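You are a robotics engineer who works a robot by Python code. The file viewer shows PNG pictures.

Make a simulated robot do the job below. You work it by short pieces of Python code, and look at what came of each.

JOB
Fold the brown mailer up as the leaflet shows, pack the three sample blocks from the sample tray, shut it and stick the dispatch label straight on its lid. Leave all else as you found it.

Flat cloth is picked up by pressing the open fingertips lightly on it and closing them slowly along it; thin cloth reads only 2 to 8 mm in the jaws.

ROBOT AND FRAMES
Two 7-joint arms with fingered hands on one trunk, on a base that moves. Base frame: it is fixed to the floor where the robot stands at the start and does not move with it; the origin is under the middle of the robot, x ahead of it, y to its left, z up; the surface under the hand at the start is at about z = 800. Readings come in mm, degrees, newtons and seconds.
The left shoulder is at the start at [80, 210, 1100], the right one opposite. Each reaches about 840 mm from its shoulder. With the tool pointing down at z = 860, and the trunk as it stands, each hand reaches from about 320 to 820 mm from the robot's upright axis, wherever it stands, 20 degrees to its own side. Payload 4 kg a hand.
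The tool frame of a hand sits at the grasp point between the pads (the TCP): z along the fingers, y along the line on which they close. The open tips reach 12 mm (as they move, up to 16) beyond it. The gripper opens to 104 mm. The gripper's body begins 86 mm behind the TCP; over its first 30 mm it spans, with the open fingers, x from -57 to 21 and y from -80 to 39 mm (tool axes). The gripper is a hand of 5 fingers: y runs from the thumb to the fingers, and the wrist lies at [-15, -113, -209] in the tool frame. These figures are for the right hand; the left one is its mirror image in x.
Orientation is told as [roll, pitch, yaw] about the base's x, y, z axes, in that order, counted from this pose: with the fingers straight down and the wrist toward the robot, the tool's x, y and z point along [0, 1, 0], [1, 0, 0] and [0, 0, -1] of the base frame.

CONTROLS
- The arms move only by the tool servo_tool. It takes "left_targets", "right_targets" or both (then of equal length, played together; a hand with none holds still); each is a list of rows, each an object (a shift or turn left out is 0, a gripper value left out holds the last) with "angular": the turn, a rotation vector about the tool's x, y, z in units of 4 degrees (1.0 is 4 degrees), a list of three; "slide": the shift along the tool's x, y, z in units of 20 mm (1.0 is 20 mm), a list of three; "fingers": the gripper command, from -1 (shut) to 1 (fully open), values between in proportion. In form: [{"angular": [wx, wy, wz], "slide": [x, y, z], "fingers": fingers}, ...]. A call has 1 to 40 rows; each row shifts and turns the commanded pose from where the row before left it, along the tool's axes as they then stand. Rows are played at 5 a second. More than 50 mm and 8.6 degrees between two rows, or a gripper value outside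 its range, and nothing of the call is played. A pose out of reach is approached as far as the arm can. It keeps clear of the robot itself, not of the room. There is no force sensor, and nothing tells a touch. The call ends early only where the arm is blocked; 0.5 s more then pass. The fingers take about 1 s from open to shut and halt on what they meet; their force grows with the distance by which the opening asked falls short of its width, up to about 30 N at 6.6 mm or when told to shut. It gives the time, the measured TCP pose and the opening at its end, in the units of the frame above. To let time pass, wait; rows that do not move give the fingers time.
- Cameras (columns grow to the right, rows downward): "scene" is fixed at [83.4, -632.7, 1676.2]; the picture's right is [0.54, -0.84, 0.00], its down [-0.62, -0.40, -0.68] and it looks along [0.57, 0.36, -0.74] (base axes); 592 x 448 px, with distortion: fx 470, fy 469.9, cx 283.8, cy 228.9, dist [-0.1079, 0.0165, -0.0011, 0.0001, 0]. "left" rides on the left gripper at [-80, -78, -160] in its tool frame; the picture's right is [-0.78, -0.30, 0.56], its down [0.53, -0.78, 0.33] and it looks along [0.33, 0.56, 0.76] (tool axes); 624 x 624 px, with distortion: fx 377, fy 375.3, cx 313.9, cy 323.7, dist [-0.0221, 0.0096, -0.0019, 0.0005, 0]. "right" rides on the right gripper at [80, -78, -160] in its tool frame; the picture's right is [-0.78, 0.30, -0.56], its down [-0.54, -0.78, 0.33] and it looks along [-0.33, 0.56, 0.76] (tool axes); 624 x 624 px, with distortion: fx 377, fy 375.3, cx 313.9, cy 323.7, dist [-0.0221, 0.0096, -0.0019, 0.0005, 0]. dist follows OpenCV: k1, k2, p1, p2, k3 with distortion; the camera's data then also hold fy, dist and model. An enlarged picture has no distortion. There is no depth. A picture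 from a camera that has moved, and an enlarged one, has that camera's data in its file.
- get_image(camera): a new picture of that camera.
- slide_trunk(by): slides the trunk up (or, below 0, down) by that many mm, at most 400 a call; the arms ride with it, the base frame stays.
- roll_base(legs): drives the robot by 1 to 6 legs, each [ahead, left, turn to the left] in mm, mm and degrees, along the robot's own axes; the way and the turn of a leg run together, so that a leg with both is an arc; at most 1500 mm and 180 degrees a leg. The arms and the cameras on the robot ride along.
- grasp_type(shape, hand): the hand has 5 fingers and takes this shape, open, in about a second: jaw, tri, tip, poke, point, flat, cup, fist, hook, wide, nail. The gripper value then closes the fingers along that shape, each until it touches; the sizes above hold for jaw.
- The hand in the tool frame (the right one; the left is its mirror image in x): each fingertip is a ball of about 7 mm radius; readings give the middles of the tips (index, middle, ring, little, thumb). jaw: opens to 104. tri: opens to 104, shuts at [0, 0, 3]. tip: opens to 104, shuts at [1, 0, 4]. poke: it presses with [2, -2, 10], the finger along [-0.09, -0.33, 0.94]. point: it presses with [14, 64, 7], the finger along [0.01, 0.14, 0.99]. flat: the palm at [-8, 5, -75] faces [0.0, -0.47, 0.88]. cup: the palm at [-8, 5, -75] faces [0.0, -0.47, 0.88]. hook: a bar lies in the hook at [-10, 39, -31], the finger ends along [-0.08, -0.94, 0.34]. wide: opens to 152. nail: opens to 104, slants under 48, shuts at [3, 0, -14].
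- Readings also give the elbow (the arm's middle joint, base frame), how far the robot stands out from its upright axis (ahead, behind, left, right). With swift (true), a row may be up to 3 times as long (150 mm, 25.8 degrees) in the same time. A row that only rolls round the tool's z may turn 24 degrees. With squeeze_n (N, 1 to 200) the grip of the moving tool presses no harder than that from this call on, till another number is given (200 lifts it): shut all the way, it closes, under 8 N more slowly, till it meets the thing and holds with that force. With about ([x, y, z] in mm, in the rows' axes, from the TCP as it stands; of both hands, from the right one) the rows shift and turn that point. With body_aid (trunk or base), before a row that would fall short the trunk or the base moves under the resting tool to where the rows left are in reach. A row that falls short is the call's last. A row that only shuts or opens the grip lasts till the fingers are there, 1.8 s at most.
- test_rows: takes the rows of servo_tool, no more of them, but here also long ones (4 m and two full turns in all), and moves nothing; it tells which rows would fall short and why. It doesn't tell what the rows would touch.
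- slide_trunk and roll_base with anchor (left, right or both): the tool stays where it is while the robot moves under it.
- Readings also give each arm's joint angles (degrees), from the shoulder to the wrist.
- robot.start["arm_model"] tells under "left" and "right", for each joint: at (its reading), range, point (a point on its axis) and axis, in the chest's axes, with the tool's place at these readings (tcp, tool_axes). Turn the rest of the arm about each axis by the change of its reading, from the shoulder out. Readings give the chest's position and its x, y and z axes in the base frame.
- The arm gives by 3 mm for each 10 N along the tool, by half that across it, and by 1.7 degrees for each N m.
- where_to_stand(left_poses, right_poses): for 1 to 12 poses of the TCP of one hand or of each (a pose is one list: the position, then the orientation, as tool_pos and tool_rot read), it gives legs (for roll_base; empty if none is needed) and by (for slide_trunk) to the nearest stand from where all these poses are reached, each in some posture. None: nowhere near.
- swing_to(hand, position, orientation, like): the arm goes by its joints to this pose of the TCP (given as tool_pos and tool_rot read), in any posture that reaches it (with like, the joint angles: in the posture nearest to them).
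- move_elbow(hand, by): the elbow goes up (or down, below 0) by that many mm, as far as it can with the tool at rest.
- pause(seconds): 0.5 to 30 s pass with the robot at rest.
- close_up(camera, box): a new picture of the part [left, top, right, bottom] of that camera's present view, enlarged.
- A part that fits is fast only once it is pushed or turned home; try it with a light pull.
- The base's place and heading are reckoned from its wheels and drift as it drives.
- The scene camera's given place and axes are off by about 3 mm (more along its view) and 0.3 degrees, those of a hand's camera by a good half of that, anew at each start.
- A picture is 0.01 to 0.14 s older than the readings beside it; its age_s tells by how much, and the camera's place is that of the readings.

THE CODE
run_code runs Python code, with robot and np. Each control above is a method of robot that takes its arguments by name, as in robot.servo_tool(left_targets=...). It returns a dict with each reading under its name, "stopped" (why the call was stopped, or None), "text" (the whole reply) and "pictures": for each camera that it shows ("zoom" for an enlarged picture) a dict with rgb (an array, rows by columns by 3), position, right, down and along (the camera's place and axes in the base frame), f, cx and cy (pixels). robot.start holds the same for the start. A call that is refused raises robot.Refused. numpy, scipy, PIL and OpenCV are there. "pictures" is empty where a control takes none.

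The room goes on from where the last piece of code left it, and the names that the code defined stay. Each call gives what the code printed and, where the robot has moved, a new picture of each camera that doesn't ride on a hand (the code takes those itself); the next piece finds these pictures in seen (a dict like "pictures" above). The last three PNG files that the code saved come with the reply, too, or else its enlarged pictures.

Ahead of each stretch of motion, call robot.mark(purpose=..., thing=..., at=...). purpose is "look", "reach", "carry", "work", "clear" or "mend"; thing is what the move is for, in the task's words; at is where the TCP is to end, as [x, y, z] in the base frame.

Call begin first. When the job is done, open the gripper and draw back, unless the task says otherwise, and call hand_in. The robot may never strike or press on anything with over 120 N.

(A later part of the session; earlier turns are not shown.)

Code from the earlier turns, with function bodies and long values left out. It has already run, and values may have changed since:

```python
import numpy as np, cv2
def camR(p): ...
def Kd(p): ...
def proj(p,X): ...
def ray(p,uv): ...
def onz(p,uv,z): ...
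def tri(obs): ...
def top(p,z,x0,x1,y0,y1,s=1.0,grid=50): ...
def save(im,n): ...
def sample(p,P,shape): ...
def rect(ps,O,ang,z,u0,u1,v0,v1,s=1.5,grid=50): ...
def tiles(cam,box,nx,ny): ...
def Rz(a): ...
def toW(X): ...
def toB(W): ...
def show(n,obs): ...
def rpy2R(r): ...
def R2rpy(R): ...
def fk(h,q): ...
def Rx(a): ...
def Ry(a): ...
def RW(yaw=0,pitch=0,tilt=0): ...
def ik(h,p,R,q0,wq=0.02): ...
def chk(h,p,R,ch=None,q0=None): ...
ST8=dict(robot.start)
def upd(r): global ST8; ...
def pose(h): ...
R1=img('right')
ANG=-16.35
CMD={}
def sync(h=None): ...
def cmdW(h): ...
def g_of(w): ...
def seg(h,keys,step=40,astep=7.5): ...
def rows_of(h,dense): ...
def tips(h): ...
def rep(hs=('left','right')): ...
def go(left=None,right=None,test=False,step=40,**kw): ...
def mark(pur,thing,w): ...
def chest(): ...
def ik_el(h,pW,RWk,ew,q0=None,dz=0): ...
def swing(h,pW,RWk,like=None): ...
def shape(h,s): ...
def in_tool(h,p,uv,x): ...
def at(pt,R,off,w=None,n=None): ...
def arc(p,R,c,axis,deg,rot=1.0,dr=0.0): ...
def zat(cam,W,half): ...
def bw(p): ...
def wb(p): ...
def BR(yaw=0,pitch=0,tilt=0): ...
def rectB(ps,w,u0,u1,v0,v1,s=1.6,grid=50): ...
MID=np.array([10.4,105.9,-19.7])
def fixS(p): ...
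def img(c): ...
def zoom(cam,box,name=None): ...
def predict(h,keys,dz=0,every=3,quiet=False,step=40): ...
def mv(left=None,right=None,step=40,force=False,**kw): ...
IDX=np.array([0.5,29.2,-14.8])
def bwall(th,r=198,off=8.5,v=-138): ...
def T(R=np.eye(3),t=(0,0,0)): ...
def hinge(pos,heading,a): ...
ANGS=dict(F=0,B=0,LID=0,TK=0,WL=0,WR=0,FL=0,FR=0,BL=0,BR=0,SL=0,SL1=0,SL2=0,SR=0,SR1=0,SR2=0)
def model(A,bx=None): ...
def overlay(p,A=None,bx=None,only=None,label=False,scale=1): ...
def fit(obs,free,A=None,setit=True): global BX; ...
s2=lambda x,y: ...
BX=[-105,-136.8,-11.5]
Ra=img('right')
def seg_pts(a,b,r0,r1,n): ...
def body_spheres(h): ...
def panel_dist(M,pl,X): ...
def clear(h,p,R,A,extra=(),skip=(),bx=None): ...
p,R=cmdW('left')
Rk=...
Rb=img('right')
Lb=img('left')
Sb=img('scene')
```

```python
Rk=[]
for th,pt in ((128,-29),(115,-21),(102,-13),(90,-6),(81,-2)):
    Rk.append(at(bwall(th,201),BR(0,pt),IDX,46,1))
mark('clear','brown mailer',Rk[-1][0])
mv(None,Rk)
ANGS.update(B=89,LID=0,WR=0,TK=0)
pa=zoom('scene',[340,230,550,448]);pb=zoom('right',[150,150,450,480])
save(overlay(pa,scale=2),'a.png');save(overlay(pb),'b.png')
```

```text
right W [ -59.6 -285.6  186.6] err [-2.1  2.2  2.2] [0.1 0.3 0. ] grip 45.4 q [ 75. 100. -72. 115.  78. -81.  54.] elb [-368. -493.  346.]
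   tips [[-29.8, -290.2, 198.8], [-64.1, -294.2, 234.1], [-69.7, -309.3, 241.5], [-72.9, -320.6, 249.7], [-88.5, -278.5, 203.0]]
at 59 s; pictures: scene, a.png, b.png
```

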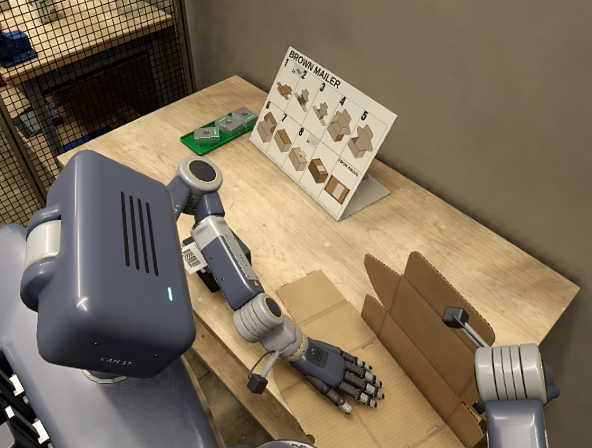

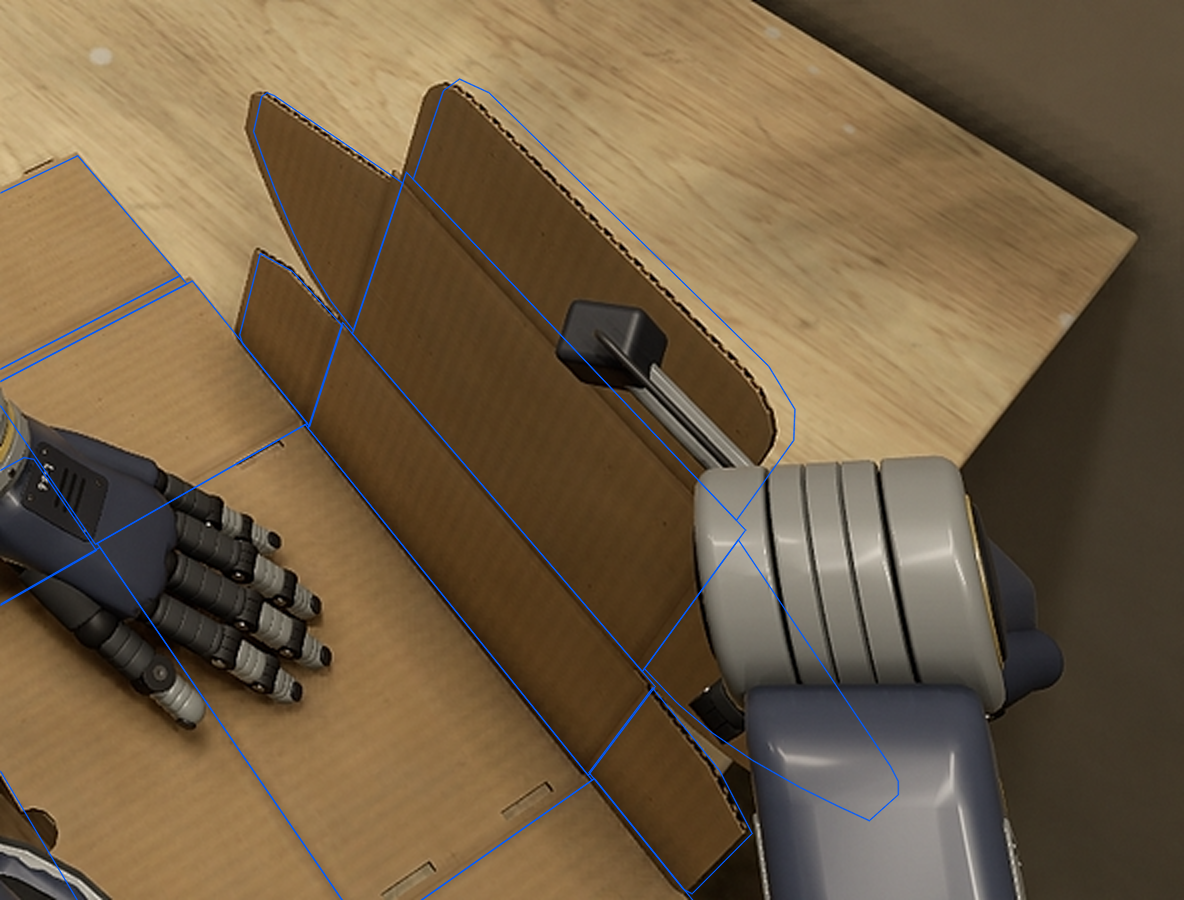

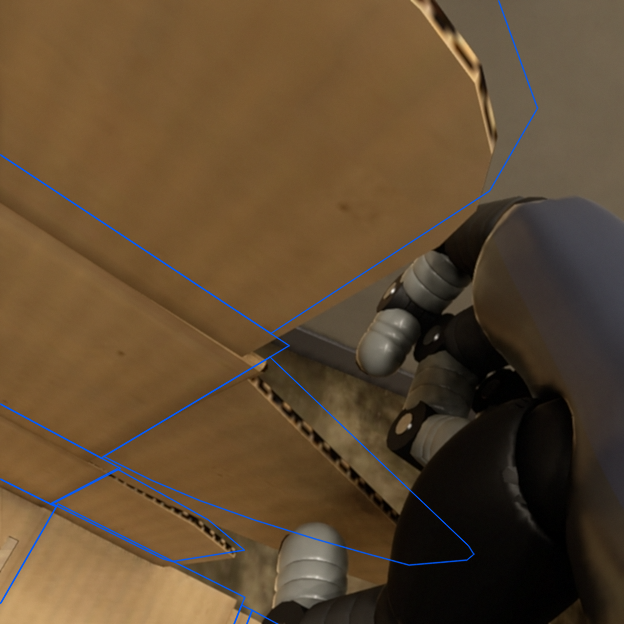

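```python
ANGS.update(B=90.3,LID=0.3)
X,res=tri([(R1,(399,505)),(Ra,(411,516))]);print(toW(X),res)
for z in (0,300,600): print(z,toW(onz(R1,(399,505),z)).round(),toW(onz(Ra,(411,516),z)).round(),toW(onz(Rb,(563,316),z)).round(),toW(onz(Rb,(452,556),z)).round())
FLAT=[(np.array(c,float),r) for c,r in seg_pts((-40,57,-46),(-30,-25,-100),8,17,6)+seg_pts((-11,96,-25),(-6,30,-78),7,12,5)+seg_pts((11,106,-20),(10,32,-78),7,12,5)+seg_pts((33,97,-24),(26,30,-78),7,12,5)+seg_pts((55,74,-33),(42,25,-80),7,12,5)]
for (u,v,yaw,pt) in ((12,65,-90,12),(12,80,-90,12),(14,65,-95,15),(14,70,-85,15)):
    k=at(bw([u,v,3]),BR(yaw,pt,2),MID)
    print(u,v,yaw,pt,clear('left',k[0],k[1],{**ANGS,'F':130},FLAT,skip=('base','SL','SL1','SL2')))
```

```text
[  124.25372598 -1364.98571662  -648.4       ] [2.3 2.3]
0 [[  173. -1514.  -800.]] [[  162. -1519.  -800.]] [[  152. -1528.  -800.]] [[ -934. -1541.  -800.]]
300 [[   80. -1224.  -500.]] [[   84. -1209.  -500.]] [[   60. -1167.  -500.]] [[ -737. -1177.  -500.]]
600 [[ -12. -935. -200.]] [[   6. -900. -200.]] [[ -33. -806. -200.]] [[-539. -812. -200.]]
12 65 -90 12 [('FL', (-7, [-36.0, 24.0, -68.0])), ('B', (3, [55.0, 74.0, -33.0])), ('BL', (4, [55.0, 74.0, -33.0]))]
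12 80 -90 12 [('FL', (-6, [-36.0, 24.0, -68.0])), ('BL', (3, [55.0, 74.0, -33.0])), ('B', (7, [55.0, 74.0, -33.0]))]
14 65 -95 15 [('B', (-2, [55.0, 74.0, -33.0])), ('BL', (0, [52.0, 62.0, -45.0])), ('FL', (4, [-36.0, 24.0, -68.0]))]
14 70 -85 15 [('FL', (-9, [-36.0, 24.0, -68.0])), ('B', (5, [55.0, 74.0, -33.0])), ('BL', (5, [55.0, 74.0, -33.0]))]
at 59 s; pictures: none, as the robot has not moved
```

```python
pl_,Rl_=cmdW('left')
Rk=[at(bwall(83,222,v=-165),BR(4,0),IDX,46,1),at(bwall(86,225,v=-225),BR(12,3),IDX,46,2)]
Lk=[(pl_+[0,5,40],None,None,3)]
mark('clear','brown mailer',Rk[-1][0])
mv(Lk,Rk)
def drive(W_xy,head_W,**kw):
    tgt=toB([W_xy[0],W_xy[1],0])[:2];x,y,th=ST8['robot x, y, heading'];th2=ANG+head_W
    d=Rz(-(th+th2)/2)[:2,:2]@(tgt-np.array([x,y]));dth=th2-th;d=d/np.sinc(np.radians(dth)/2/np.pi)
    rel={h:(Rz(-th)@(CMD[h][0]-[x,y,0]),Rz(-th)@CMD[h][1]) for h in CMD}
    r=upd(robot.roll_base(legs=[[float(d[0]),float(d[1]),float(dth)]],**kw))
    x,y,th=ST8['robot x, y, heading']
    for h in CMD:
        if kw.get('anchor') not in (h,'both'): CMD[h]=(Rz(th)@rel[h][0]+[x,y,0],Rz(th)@rel[h][1])
    print('base',toW([x,y,0]).round(1),th-ANG);rep()
mark('reach','brown mailer',bw([-160,-80,-10]))
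drive(bw([-505,0,0])[:2],BX[2])
La=img('left');Ra=img('right');Sa=img('scene')
save(overlay(La),'l.png');save(overlay(Ra),'r.png');save(overlay(Sa,scale=2),'a.png')
```

```text
left W [-177.   -38.9   13.5] err [ 0.2  1.1 -0.3] [0.  0.1 0. ] grip 95.9 q [  25.   83. -112.  122.   34.  -49.   59.] elb [-163.  361.  283.]
   tips [[-141.1, -126.5, 46.3], [-116.5, -123.1, 42.0], [-102.3, -104.4, 46.8], [-94.5, -73.4, 55.5], [-186.9, -105.7, 63.1]]
right W [ -91.2 -373.5  209.8] err [-1.8  2.6  1.2] [-0.1 -0.3 -0.1] grip 45.4 q [ 95.  89. -65. 113.  86. -75.  18.] elb [-473. -500.  298.]
   tips [[-62.4, -371.9, 224.9], [-98.4, -382.8, 256.9], [-101.5, -398.7, 263.9], [-103.1, -410.4, 272.1], [-122.3, -372.5, 223.2]]
base [-598.5  -31.  -800. ] -11.649999999999999
left W [-287.8 -146.5   13.9] err [-0.2 -5.3  0.1] [ 0.   0.2 -0.1] grip 95.9 q [  25.   83. -112.  122.   34.  -49.   59.] elb [-192.  243.  285.]
   tips [[-270.6, -239.6, 46.7], [-245.2, -241.1, 42.7], [-228.0, -226.0, 47.2], [-214.6, -196.2, 55.1], [-311.1, -209.9, 63.6]]
right W [-272.7 -490.   209.7] err [-3.  -1.9  1.1] [-0.3 -0.1 -0.2] grip 45.4 q [ 95.  89. -65. 113.  86. -75.  18.] elb [-670. -535.  301.]
   tips [[-244.2, -494.3, 224.7], [-281.6, -497.5, 256.8], [-287.8, -512.4, 263.9], [-291.8, -523.5, 272.1], [-302.9, -482.7, 223.2]]
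at 61 s; pictures: scene, l.png, r.png, a.png
```

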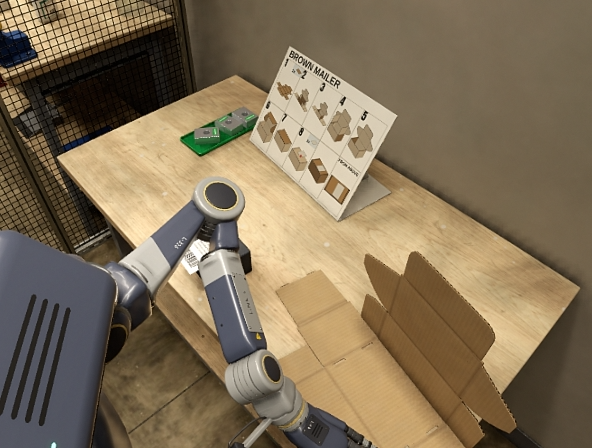

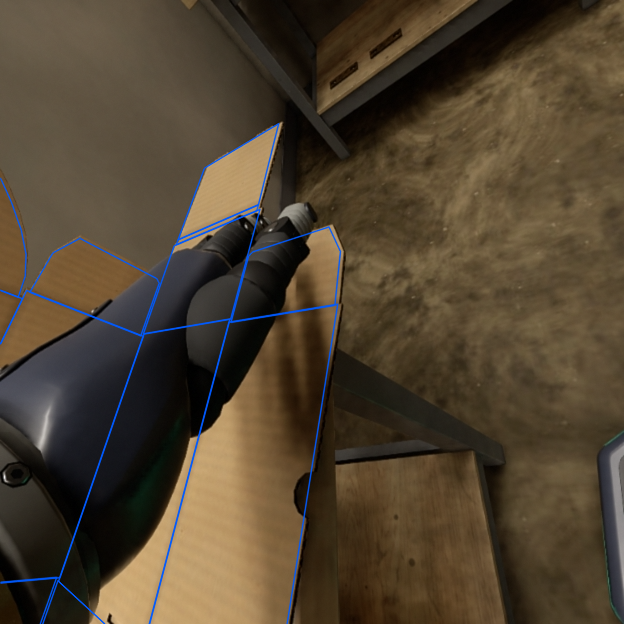

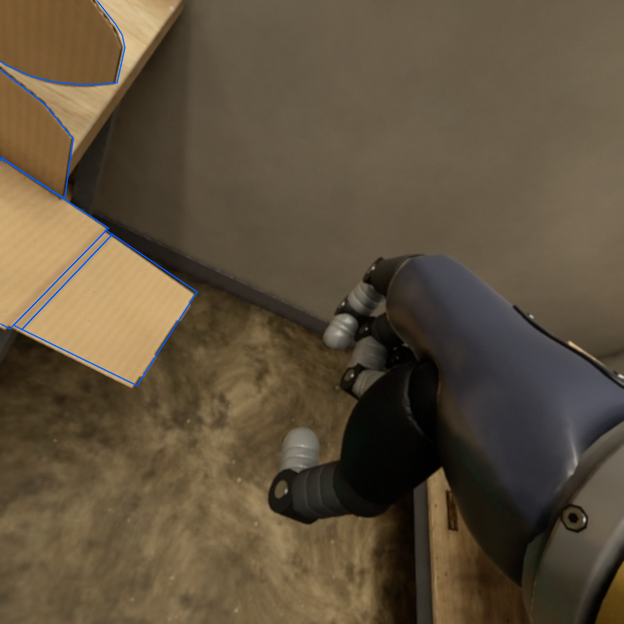

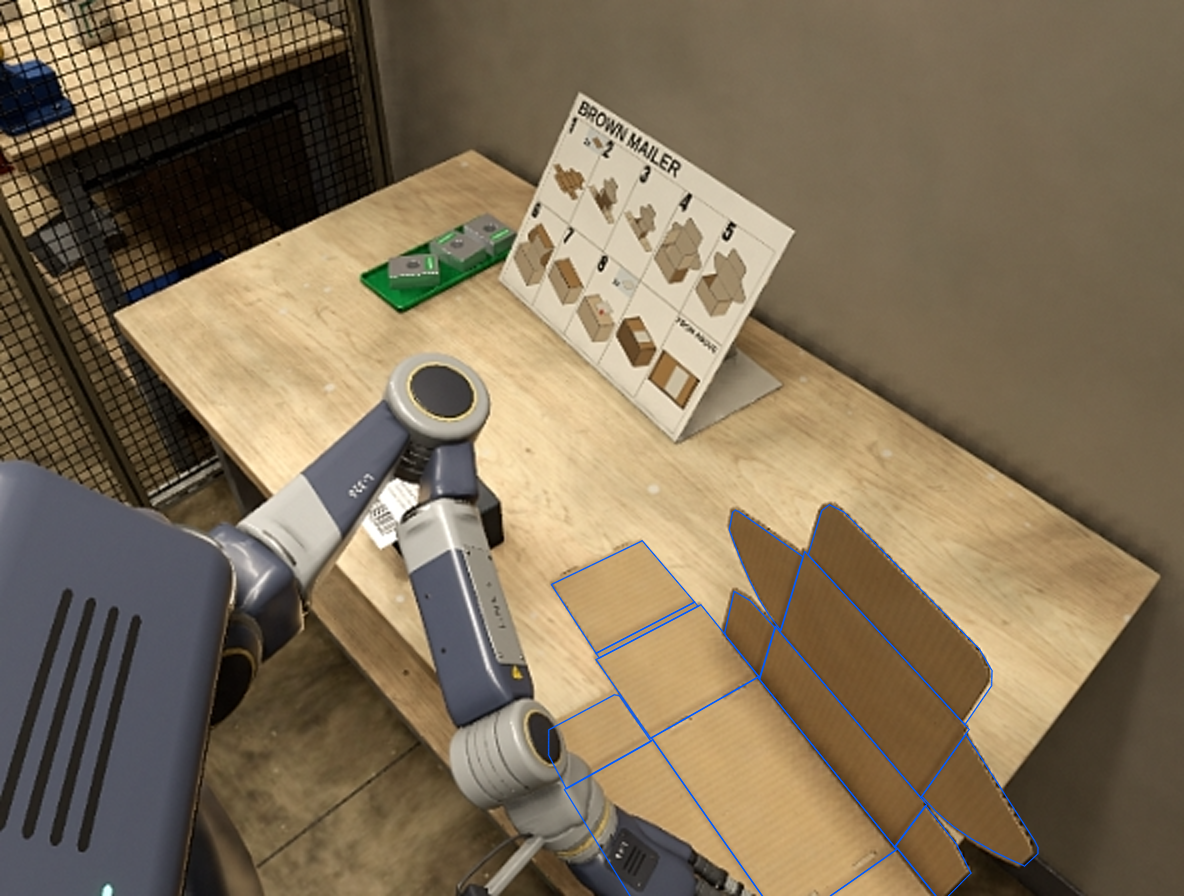

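```python
sync();CMD['right']=(CMD['right'][0]-Rz(ANG-11.5)@np.array([-1.8,2.2,1.2]),CMD['right'][1])
THB=np.array([1.0,-30,-14.5])
def fwall(th,r=90,off=9,v=-82):
    t=np.radians(th);return bw([-67-r*np.cos(t)-off*np.sin(t),v,1+r*np.sin(t)-off*np.cos(t)])
RF=BR(25,24)
Lk=[at(bw([-40,0,45]),BR(-75,10,2),MID,None,4),at(bw([8,65,30]),BR(-92,14,2),MID,None,3),at(bw([8,65,3]),BR(-92,14,2),MID,None,2)]
Rk0=[at(bw([-190,-200,110]),BR(25,15),THB,44,5),at(bw([-190,-98,25]),RF,THB,44,4)]
Rk1=[at(bw([-186,-96,-11]),RF,THB,44,2),at(bw([-158,-82,-11]),RF,THB,44,2)]+[at(fwall(th),RF,THB,44,1) for th in (8,22,38,54,70,86,102,116,126,130)]
for dz in (0,70):
    print('dz',dz);predict('left',Lk,dz=dz);predict('right',Rk0+Rk1,dz=dz,every=4)
NAIL=[(np.array(c,float),r) for c,r in seg_pts((1,-30,-14.5),(1,-52,-27),8,11,3)+seg_pts((1,-52,-27),(0,-45,-90),11,17,4)+seg_pts((1,29,-14.5),(1,44,-22),7,9,2)+seg_pts((1,44,-22),(1,56,-42),9,11,2)+seg_pts((1,56,-42),(6,25,-85),11,12,3)+seg_pts((-10,40,-42),(-42,35,-50),11,11,3)]
k=at(fwall(130),RF,THB);print(clear('right',k[0],k[1],{**ANGS,'F':130},NAIL))
```

```text
dz 0
2 [-192.  -58.    9.] err 0.0 [  37.  108. -134.  110.   42.    4.   47.] elb [-230.  289.  418.] wr [-202.   86.  199.]
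5 [-101.    6.   -8.] err 0.0 [  34.  105. -147.   80.   23.   44.   54.] elb [-219.  275.  406.] wr [-71. 160. 172.]
8 [-71.  23. -42.] err 0.0 [  32.   95. -147.   63.   16.   56.   54.] elb [-205.  272.  356.] wr [-26. 177. 134.]
3 [-293. -329.  125.] err 0.0 [102.  69. -86. 140.  66. -61.  17.] elb [-697. -501.  205.] wr [-446. -368.  304.]
7 [-283. -213.   44.] err 0.1 [ 107.   47. -137.  141.    4.  -48.   30.] elb [-688. -448.  120.] wr [-458. -270.  196.]
11 [-259. -183.  -12.] err 0.0 [  90.   47. -143.  129.  -21.  -44.   58.] elb [-626. -476.  122.] wr [-439. -242.  133.]
15 [-229. -182.   48.] err 0.0 [  76.   47. -121.  134.   -2.  -56.   49.] elb [-574. -480.  117.] wr [-409. -240.  193.]
19 [-145. -199.   90.] err 0.0 [ 56.  56. -93. 122.  19. -57.  45.] elb [-491. -492.  148.] wr [-325. -258.  235.]
22 [-104. -207.   75.] err 0.0 [ 52.  57. -92. 113.  21. -51.  43.] elb [-474. -489.  152.] wr [-284. -266.  220.]
dz 70
2 [-192.  -58.    9.] err 0.0 [  38.   91. -135.  103.   27.    0.   50.] elb [-218.  303.  405.] wr [-202.   86.  199.]
5 [-101.    6.   -8.] err 0.0 [  34.   92. -146.   72.   18.   42.   52.] elb [-207.  280.  412.] wr [-71. 160. 172.]
8 [-71.  23. -42.] err 0.0 [  30.   83. -147.   53.   14.   56.   50.] elb [-200.  263.  364.] wr [-26. 177. 134.]
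3 [-293. -329.  125.] err 0.1 [ 107.   69. -111.  137.   47.  -44.   18.] elb [-719. -492.  284.] wr [-446. -368.  304.]
7 [-283. -213.   44.] err 0.4 [  99.   54. -147.  130.  -20.  -37.   57.] elb [-667. -485.  221.] wr [-457. -271.  196.]
11 [-259. -183.  -12.] err 2.5 [  73.   53. -147.  116.  -40.  -46.   90.] elb [-554. -505.  220.] wr [-436. -242.  134.]
15 [-229. -182.   48.] err 0.0 [  65.   59. -135.  124.  -24.  -51.   82.] elb [-522. -515.  243.] wr [-409. -240.  193.]
19 [-145. -199.   90.] err 0.0 [  53.   70. -116.  116.   -1.  -45.   79.] elb [-461. -520.  292.] wr [-325. -258.  235.]
22 [-104. -207.   75.] err 0.0 [  49.   70. -114.  107.    0.  -39.   79.] elb [-442. -511.  292.] wr [-284. -266.  220.]
[('F', (1, [1.0, -30.0, -14.0])), ('LID', (10, [1.0, 56.0, -42.0])), ('WR', (12, [-42.0, 35.0, -50.0]))]
at 61 s; pictures: none, as the robot has not moved
```

```python
go(Lk,Rk0+Rk1,test=True)
```

```text
23 rows: right hand would fall short: row 5, 6, 7, 8, 9 (row 5: the arm would meet the robot's body; short by 9.0 mm and 1.0 degrees; another posture of the arm reaches the last pose; with body_aid the robot looks for a place from which the rows are in reach)
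left fingertips at the last pose, as now bent (base frame): [[512.0, -531.0, 805.0], [527.0, -552.0, 804.0], [550.0, -553.0, 806.0], [582.0, -542.0, 810.0], [509.0, -479.0, 816.0]]
right fingertips at the last pose, as now bent (base frame): [[492.0, -672.0, 902.0], [447.0, -679.0, 918.0], [441.0, -695.0, 924.0], [436.0, -706.0, 930.0], [437.0, -669.0, 878.0]]
at 61 s; pictures: scene
```

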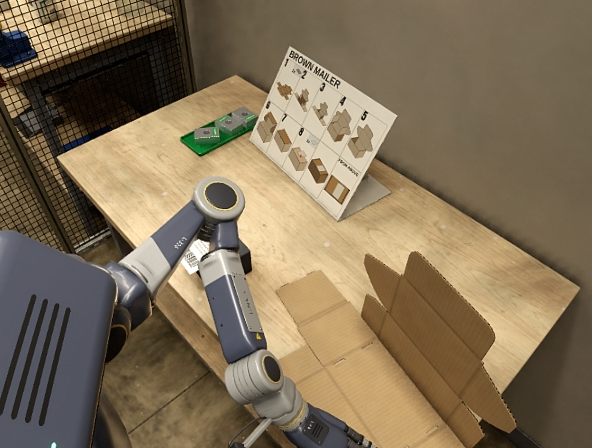

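```python
RF0=BR(45,24)
Rk0=[at(bw([-90,-250,130]),BR(35,8),THB,44,5),at(bw([-150,-140,50]),BR(45,20),THB,44,3),at(bw([-180,-104,20]),RF0,THB,44,1)]
Rk1=[at(bw([-184,-104,-11]),RF0,THB,44,2),at(bw([-158,-82,-11]),RF0,THB,44,2)]+[at(fwall(th),BR(y,24),THB,44,1) for th,y in ((8,45),(22,43),(38,40),(54,36),(70,32),(86,28),(102,25),(116,23),(126,22),(130,22))]
go(Lk,Rk0+Rk1,test=True);predict('right',Rk0+Rk1)
```

```text
25 rows: every row is in reach
left fingertips at the last pose, as now bent (base frame): [[512.0, -531.0, 805.0], [527.0, -552.0, 804.0], [550.0, -553.0, 806.0], [582.0, -542.0, 810.0], [509.0, -479.0, 816.0]]
right fingertips at the last pose, as now bent (base frame): [[492.0, -674.0, 902.0], [447.0, -680.0, 918.0], [440.0, -695.0, 924.0], [435.0, -706.0, 930.0], [438.0, -669.0, 878.0]]
2 [-237. -408.  155.] err 0.0 [ 88.  79. -74. 117.  83. -66.   6.] elb [-635. -539.  252.] wr [-367. -446.  351.]
5 [-223. -321.  102.] err 0.0 [ 83.  68. -85. 121.  77. -57.  -4.] elb [-611. -529.  202.] wr [-352. -401.  285.]
8 [-252. -227.   47.] err 0.0 [  93.   54. -109.  129.   58.  -43.   -9.] elb [-645. -487.  142.] wr [-392. -337.  204.]
11 [-276. -185.    3.] err 0.0 [ 105.   48. -133.  129.   41.  -31.  -10.] elb [-683. -454.  124.] wr [-425. -301.  148.]
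14 [-248. -168.  -12.] err 0.0 [ 100.   39. -130.  123.   38.  -34.  -10.] elb [-655. -433.   91.] wr [-397. -285.  133.]
17 [-232. -174.   48.] err 0.0 [  95.   31. -116.  131.   33.  -52.   -3.] elb [-630. -404.   62.] wr [-391. -277.  193.]
20 [-170. -192.   89.] err 0.0 [ 61.  28. -83. 127.  21. -65.  13.] elb [-543. -392.   49.] wr [-346. -260.  234.]
23 [-109. -208.   78.] err 0.0 [ 47.  34. -74. 115.  16. -62.  21.] elb [-500. -402.   62.] wr [-292. -257.  223.]
24 [-104. -209.   75.] err 0.0 [ 47.  34. -74. 114.  16. -61.  21.] elb [-499. -403.   63.] wr [-287. -258.  220.]
at 61 s; pictures: scene
```

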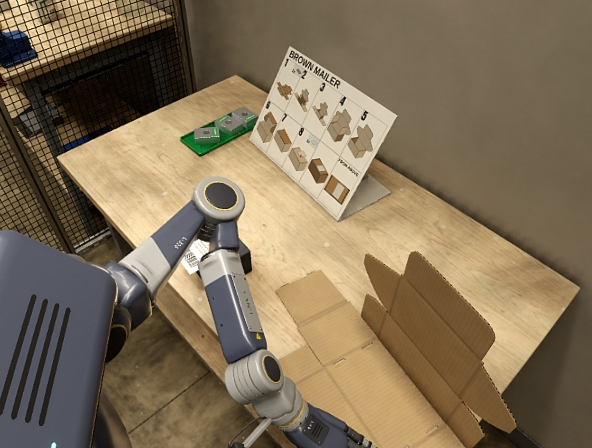

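```python
mv(Lk,Rk0)
print([wb(t).round(1).tolist() for t in tips('left')],[wb(t).round(1).tolist() for t in tips('right')])
La=img('left');Ra=img('right');Sa=img('scene')
save(overlay(La),'l.png');save(overlay(Ra),'r.png')
save(rectB([Ra]+tiles('right',[0,100,440,624],2,2),1.6,-230,40,-200,60,2.5),'b.png')
```

```text
left W [-71.8  22.6 -38.6] err [-1.  -0.1  3.5] [-0.8  0.1 -0. ] grip 95.9 q [ 50.  65. -90.  65. 121. -70. -90.] elb [-277.  341.  179.]
   tips [[-104.7, -58.7, 9.8], [-84.4, -75.8, 8.6], [-61.9, -70.1, 10.6], [-35.6, -50.0, 13.3], [-123.0, -9.9, 19.3]]
right W [-274.3 -183.5   21. ] err [-0.5  1.8  2. ] [-0.   0.2 -0.2] grip 45.4 q [ 100.   50. -127.  133.   39.  -34.   -1.] elb [-668. -474.  124.]
   tips [[-256.9, -170.5, 45.2], [-288.6, -204.1, 62.5], [-284.5, -220.4, 67.9], [-281.7, -232.6, 74.9], [-303.2, -201.1, 22.7]]
[[-15.3, 76.6, 9.8], [8.0, 63.9, 8.6], [28.9, 74.0, 10.6], [50.7, 98.8, 13.3], [-43.0, 120.7, 19.3]] [[-142.1, -63.3, 45.2], [-166.5, -102.6, 62.5], [-159.2, -117.7, 67.9], [-154.1, -129.1, 74.9], [-181.4, -102.5, 22.7]]
at 66 s; pictures: scene, l.png, r.png, b.png
```

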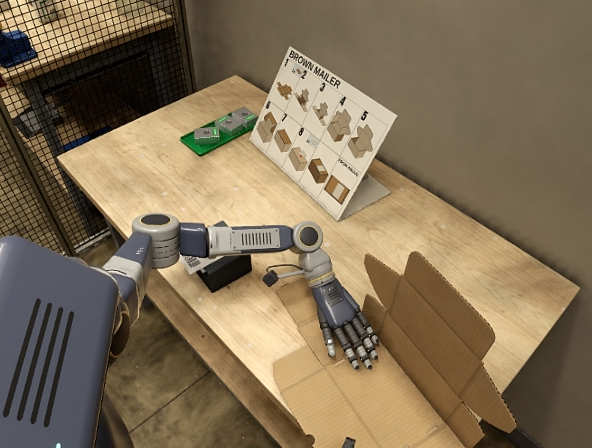

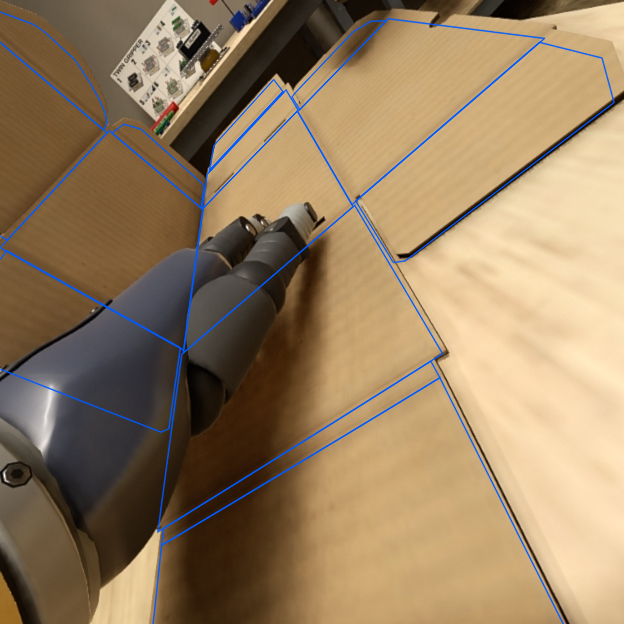

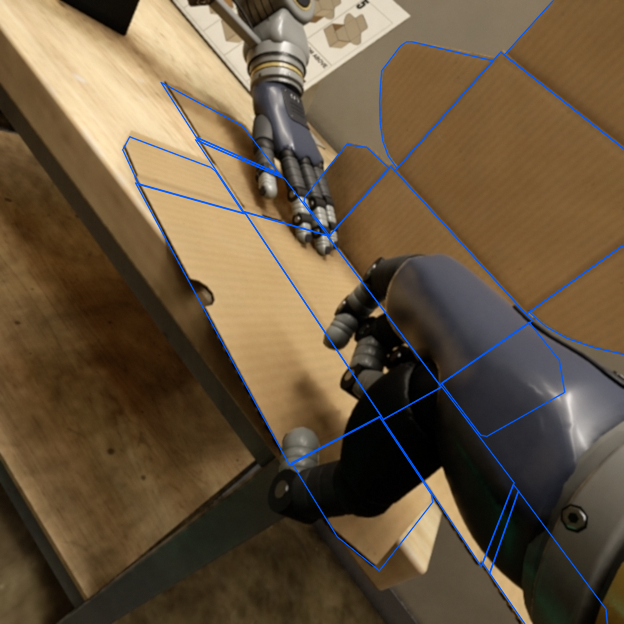

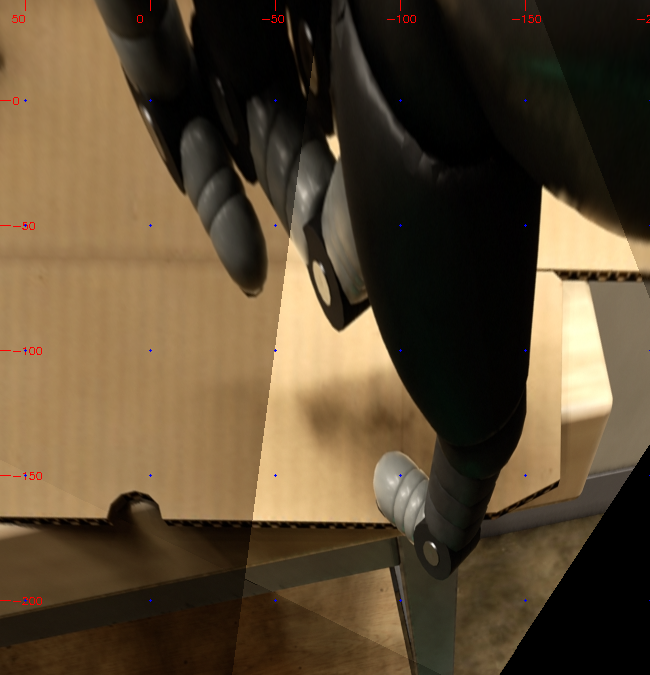

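```python
c=bw([1,4,0]);BX=[c[0],c[1],-11.7]
RF0=BR(45,24)
Rk1=[at(bw([-185,-106,-12]),RF0,THB,44,2),at(bw([-158,-84,-12.5]),RF0,THB,44,2)]+[at(fwall(th,v=-84),BR(y,24),THB,44,1) for th,y in ((8,45),(22,43),(38,40),(54,36),(70,32),(86,28))]
mark('work','brown mailer',fwall(130))
mv(None,Rk1);rep(['left'])
ANGS.update(F=86)
La=img('left');Ra=img('right');Sa=img('scene')
save(overlay(La),'l.png');save(overlay(Ra),'r.png');save(overlay(Sa,scale=2),'a.png')
```

```text
right W [-169.7 -188.1   90.9] err [-1.2  2.2  1.8] [0.1 0.  0.1] grip 45.0 q [ 58.  37. -85. 128.  21. -65.  24.] elb [-524. -433.   65.]
   tips [[-149.4, -180.7, 115.2], [-189.6, -203.7, 132.3], [-190.4, -220.5, 137.7], [-191.4, -233.0, 144.7], [-202.6, -196.5, 92.5]]
left W [-68.8  21.1 -38.3] err [ 1.9 -1.7  3.8] [-1.7  0.4  0.8] grip 0.0 q [ 50.  65. -90.  65. 121. -69. -90.] elb [-279.  342.  181.]
   tips [[-100.2, -60.0, 11.5], [-79.3, -76.2, 10.4], [-57.3, -70.7, 12.3], [-31.3, -50.2, 14.5], [-119.3, -11.4, 20.3]]
at 68 s; pictures: scene, l.png, r.png, a.png
```

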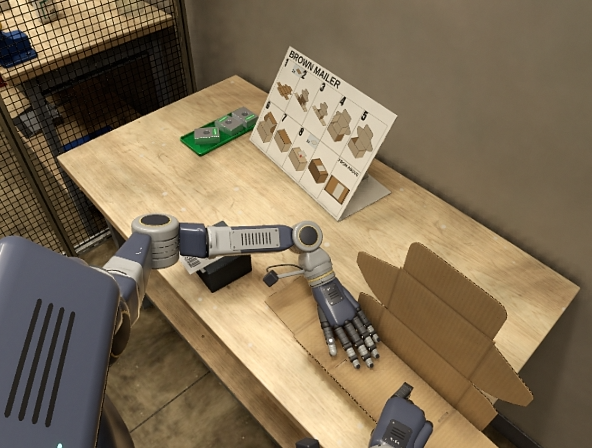

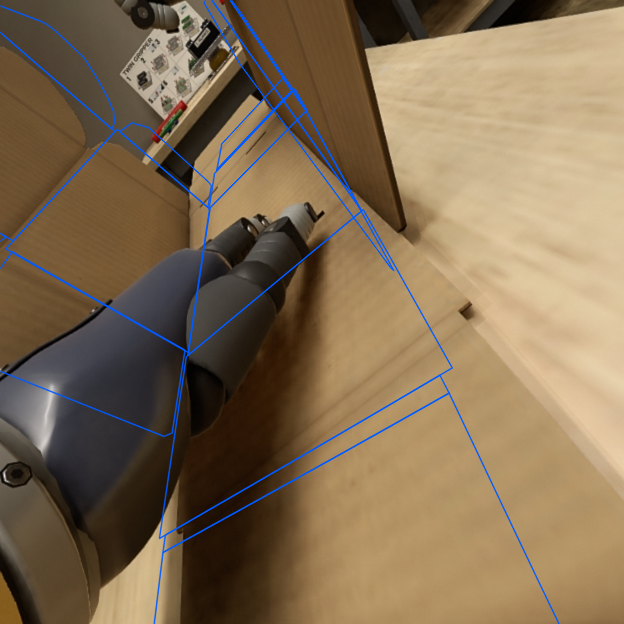

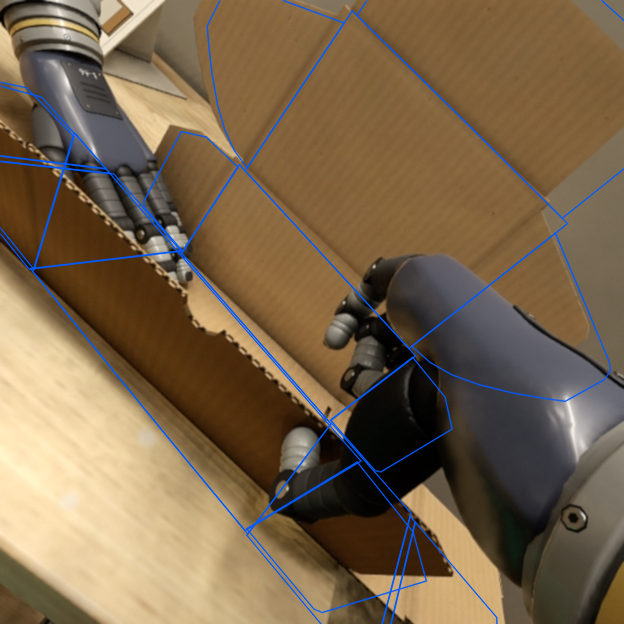

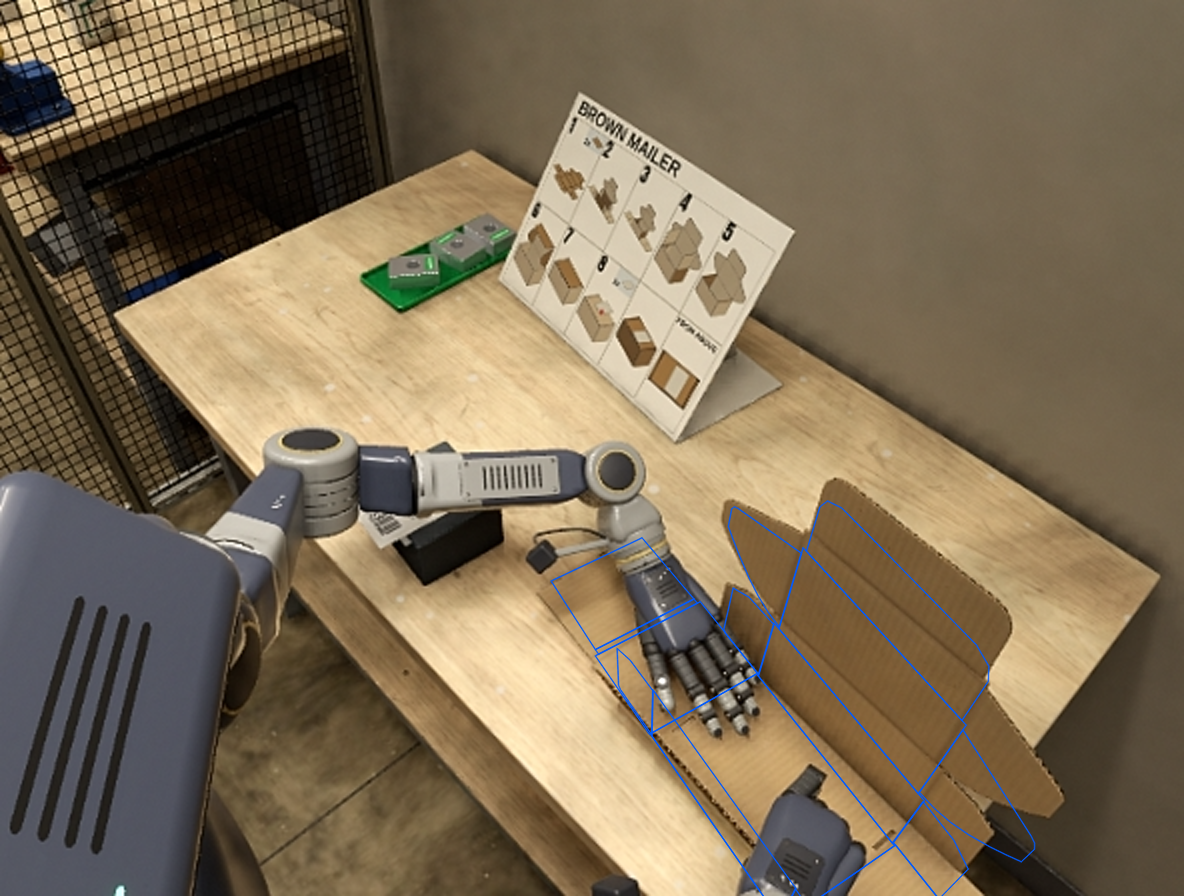

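```python
_model0=model
def model(A,bx=None):
    bx=BX if bx is None else bx
    m=_model0(A,[0,0,0])
    G=T(Rz(bx[2])@Rx(A.get('rx',0))@Ry(A.get('ry',0)),(bx[0],bx[1],A.get('w',0)))
    return {k:(G@M,(np.c_[pl,np.ones(len(pl))]@G.T)[:,:3]) for k,(M,pl) in m.items()}
ANGS.update(rx=0,ry=0,w=0,F=75)
pa=zoom('scene',[255,230,545,448]);save(cv2.resize(pa['rgb'],None,fx=2,fy=2,interpolation=cv2.INTER_CUBIC),'a.png')
obs=[(Sa,'SL2',2,s2(539,595)),(Sa,'WL',8,s2(727,501)),(Sa,'WR',6,s2(1057,813)),(Sa,'BR',3,s2(992,836)),(La,'SL',1,(472,305)),(Ra,'BL',3,(171,126)),(Ra,'LID',2,(348,7)),(Ra,'LID',1,(547,200)),(Ra,'FR',3,(453,575)),(La,'FL',1,(402,231))]
m=model(ANGS)
for p,n,i,uv in obs: print(n,i,wb(m[n][1][i]).round())
```

```text
SL2 2 [-61. 319.   1.]
WL 8 [ 65. 187. 194.]
WR 6 [  65. -190.  161.]
BR 3 [  66. -166.   85.]
SL 1 [ 68. 212.   1.]
BL 3 [ 66. 166.  85.]
LID 2 [ 65.  97. 233.]
LID 1 [ 65. -97. 233.]
FR 3 [ -89. -166.   82.]
FL 1 [-68. 163.   4.]
at 68 s; pictures: a.png
```

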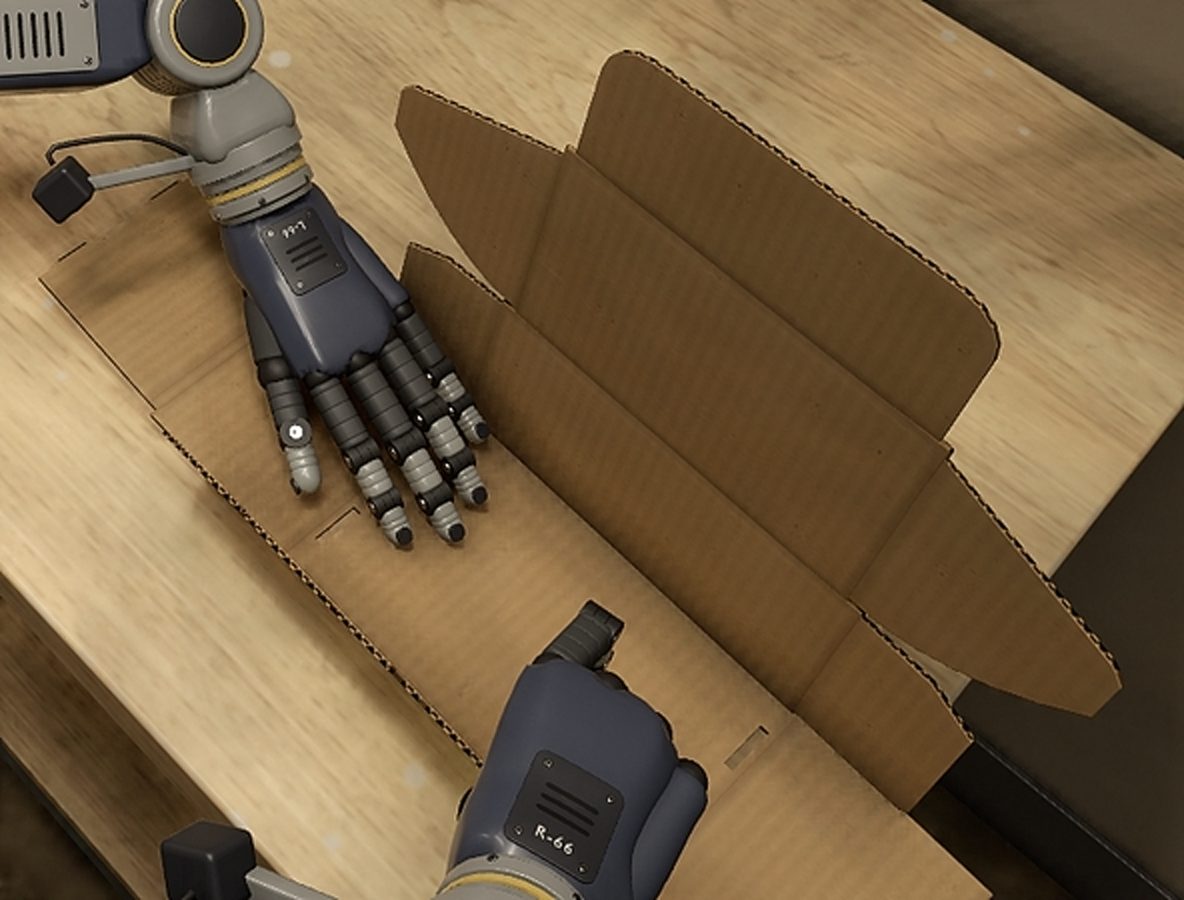

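```python
obs=[(pa,'SL2',2,s2(39,279)),(pa,'SL',2,s2(151,417)),(pa,'WL',6,s2(396,124)),(pa,'WR',6,s2(1090,716)),(pa,'BR',3,s2(973,741)),(pa,'BL',3,s2(410,244)),(pa,'LID',2,s2(567,148)),(pa,'LID',1,s2(950,449)),(pa,'SR',2,s2(992,894)),(pa,'base',1,s2(793,712)),(pa,'FL',3,s2(163,427)),
(La,'SL',2,(472,305)),(Ra,'BL',3,(171,126)),(Ra,'LID',2,(348,7)),(Ra,'LID',1,(547,200)),(Ra,'FR',3,(453,575)),(La,'FL',1,(402,231))]
fit(obs,['u','v','th','F','B','LID','rx','w'])
save(overlay(Ra),'r.png');save(overlay(La),'l.png')
print([wb(t).round(1).tolist() for t in tips('left')],[wb(t).round(1).tolist() for t in tips('right')])
```

```text
{'u': np.float64(-89.4), 'v': np.float64(-137.5), 'th': np.float64(-3.0), 'F': np.float64(68.8), 'B': np.float64(87.3), 'LID': np.float64(1.1), 'rx': np.float64(-0.7), 'w': np.float64(2.7)} res mm [2.  1.5 1.5 2.8 1.  1.2 1.7 0.3 2.1 3.8 2.5 3.4 4.6 4.1 3.1 2.8 1.5]
[[-14.8, 76.9, 11.5], [6.9, 61.8, 10.4], [28.6, 68.4, 12.3], [53.5, 90.2, 14.5], [-36.3, 124.5, 20.3]] [[-57.7, -46.2, 115.2], [-96.6, -71.2, 132.3], [-96.5, -88.0, 137.7], [-96.8, -100.6, 144.7], [-109.9, -64.7, 92.5]]
at 68 s; pictures: r.png, l.png
```

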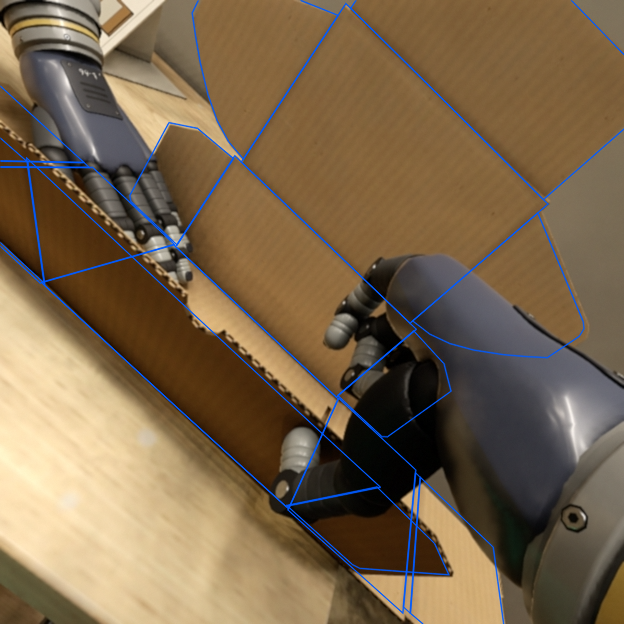

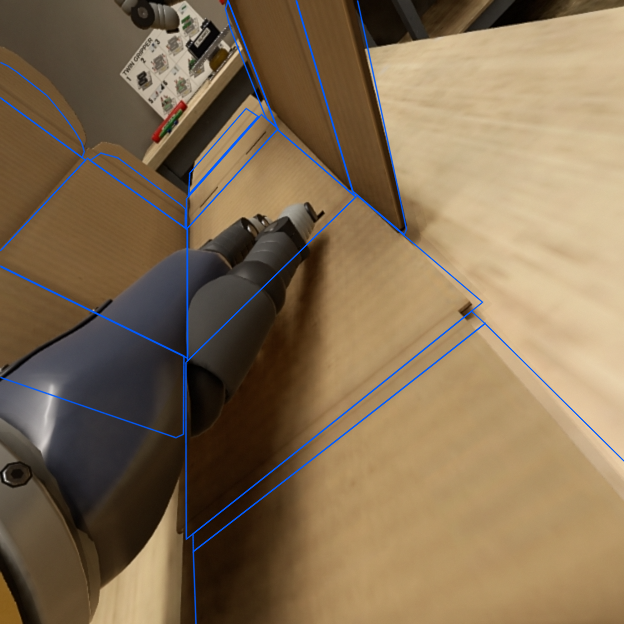

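```python
ANGS.update(rx=0,w=0)
pl_,Rl_=cmdW('left')
Lk=[(pl_+[0,0,-2],None,None,1)]
Rk=[at(fwall(th,r,v=v),BR(y,24),THB,44,1) for th,r,v,y in ((69,95,-55,20),(71,86,-25,22),(76,85,5,24),(86,86,22,25),(98,87,25,25),(110,88,25,25),(120,88,25,25),(126,88,25,25))]
predict('right',Rk)
mv(Lk,Rk)
ANGS.update(F=125)
La=img('left');Ra=img('right');pa=zoom('scene',[255,230,545,448])
save(overlay(La),'l.png');save(overlay(Ra),'r.png');save(overlay(pa,scale=2),'a.png')
```

```text
2 [-154. -117.   80.] err 0.0 [ 41.  37. -82. 121.  14. -65.  30.] elb [-472. -407.   68.] wr [-325. -198.  225.]
5 [-102.  -99.   86.] err 0.0 [ 29.  45. -74. 110.  18. -62.  31.] elb [-421. -404.   91.] wr [-272. -183.  231.]
7 [ -79. -100.   76.] err 0.0 [ 28.  46. -73. 105.  19. -58.  31.] elb [-414. -402.   96.] wr [-249. -185.  221.]
left W [-70.2  22.6 -39.4] err [ 0.6 -0.2  4.7] [-1.4  0.2  0.6] grip 96.2 q [ 50.  65. -90.  65. 121. -69. -90.] elb [-278.  340.  180.]
   tips [[-102.4, -59.6, 8.6], [-81.9, -75.0, 8.5], [-59.3, -69.5, 10.8], [-32.8, -49.8, 15.1], [-121.0, -9.9, 18.9]]
right W [-79.3 -97.   79.6] err [0.1 2.8 3.2] [ 0.2 -0.1 -0.1] grip 44.6 q [ 26.  46. -72. 105.  19. -59.  31.] elb [-410. -403.   92.]
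   tips [[-59.9, -87.8, 104.0], [-97.7, -114.6, 120.9], [-96.9, -131.4, 126.3], [-96.6, -143.9, 133.2], [-110.4, -107.5, 81.4]]
at 70 s; pictures: scene, l.png, r.png, a.png
```

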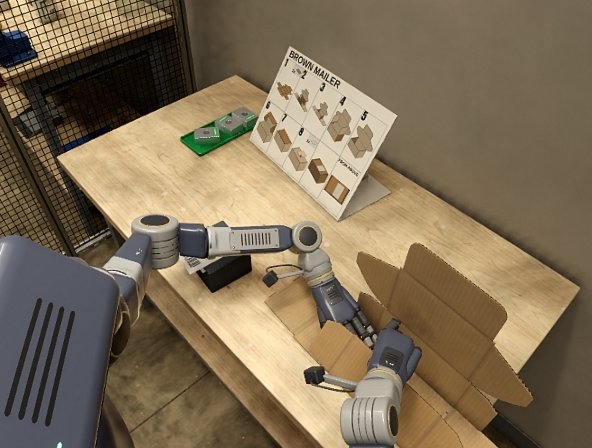

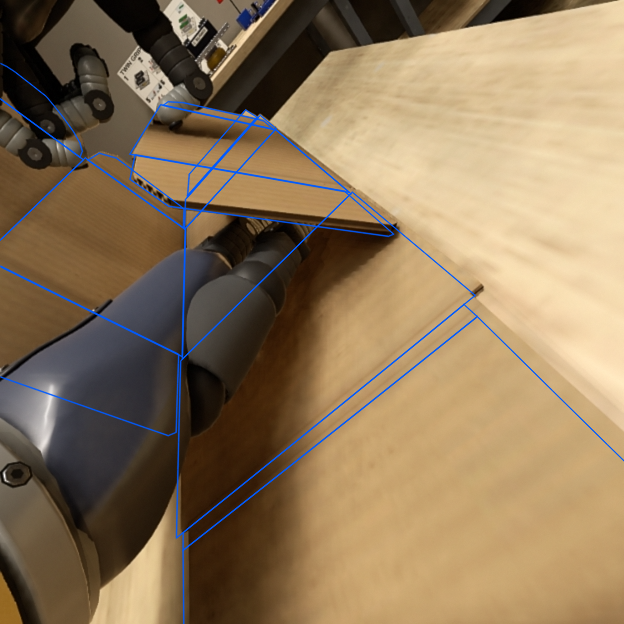

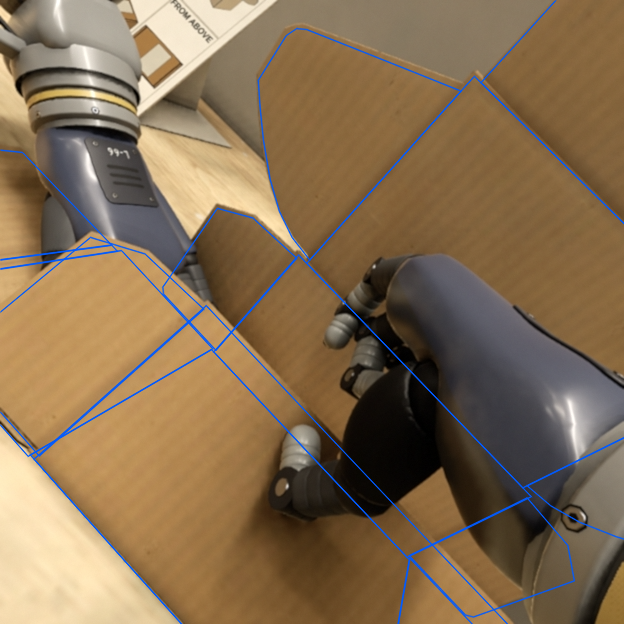

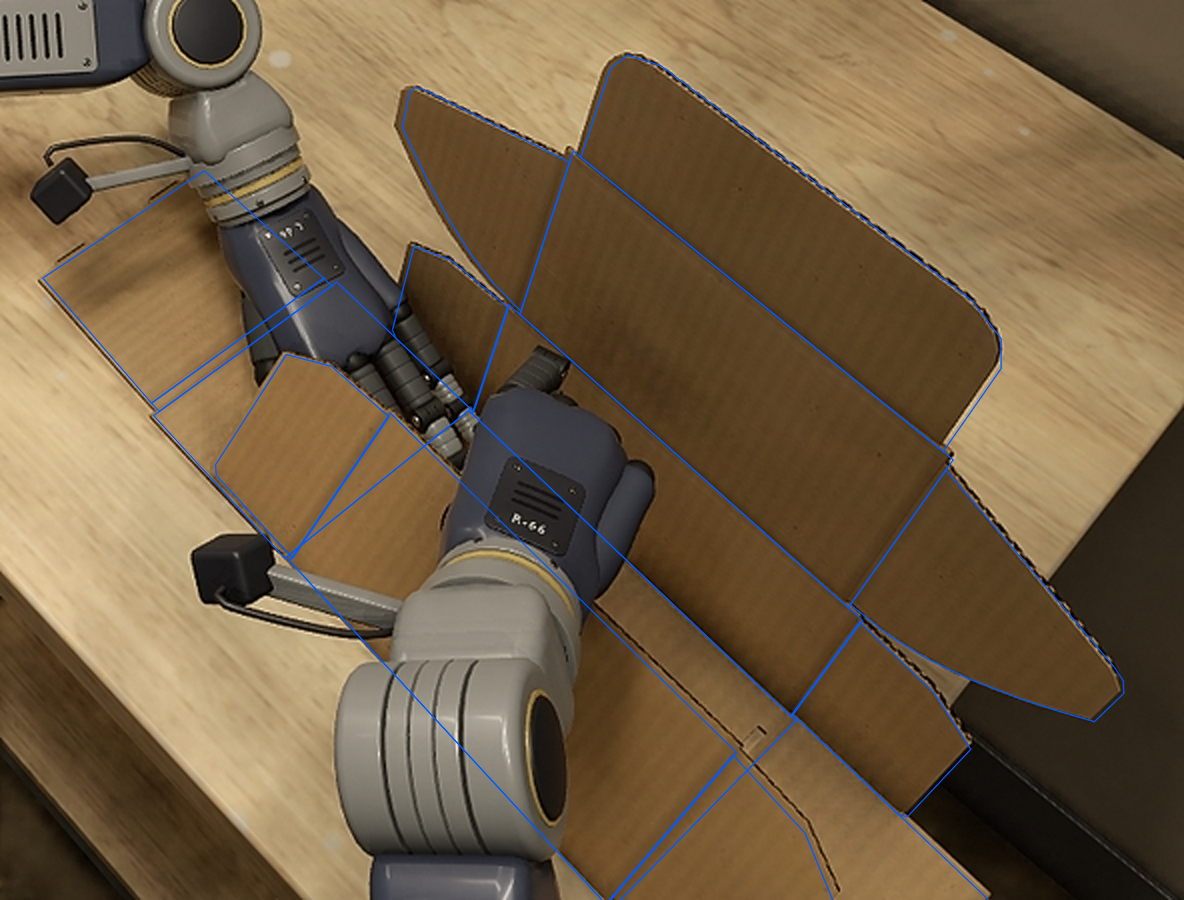

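```python
Rk=[at(fwall(th,r,v=v),BR(y,24),THB,44,1) for th,r,v,y in ((130.5,88,25,25),(130.5,88,25,25),(120,90,22,25),(104,92,15,25),(88,95,0,27),(74,105,-30,30))]
mv(None,Rk)
ANGS.update(F=89)
La=img('left');Ra=img('right');pa=zoom('scene',[255,230,545,448])
save(overlay(La),'l.png');save(overlay(Ra),'r.png');save(overlay(pa,scale=2),'a.png')
```

```text
right W [-167.4 -146.9  102.4] err [-2.1  0.9  4. ] [ 0.2 -0.6 -0.2] grip 45.2 q [ 50.  41. -80. 125.  30. -63.  19.] elb [-491. -437.   78.]
   tips [[-149.0, -136.0, 126.9], [-184.6, -166.0, 143.6], [-182.4, -182.6, 149.0], [-181.1, -195.1, 156.0], [-198.7, -161.1, 103.1]]
at 72 s; pictures: scene, l.png, r.png, a.png
```

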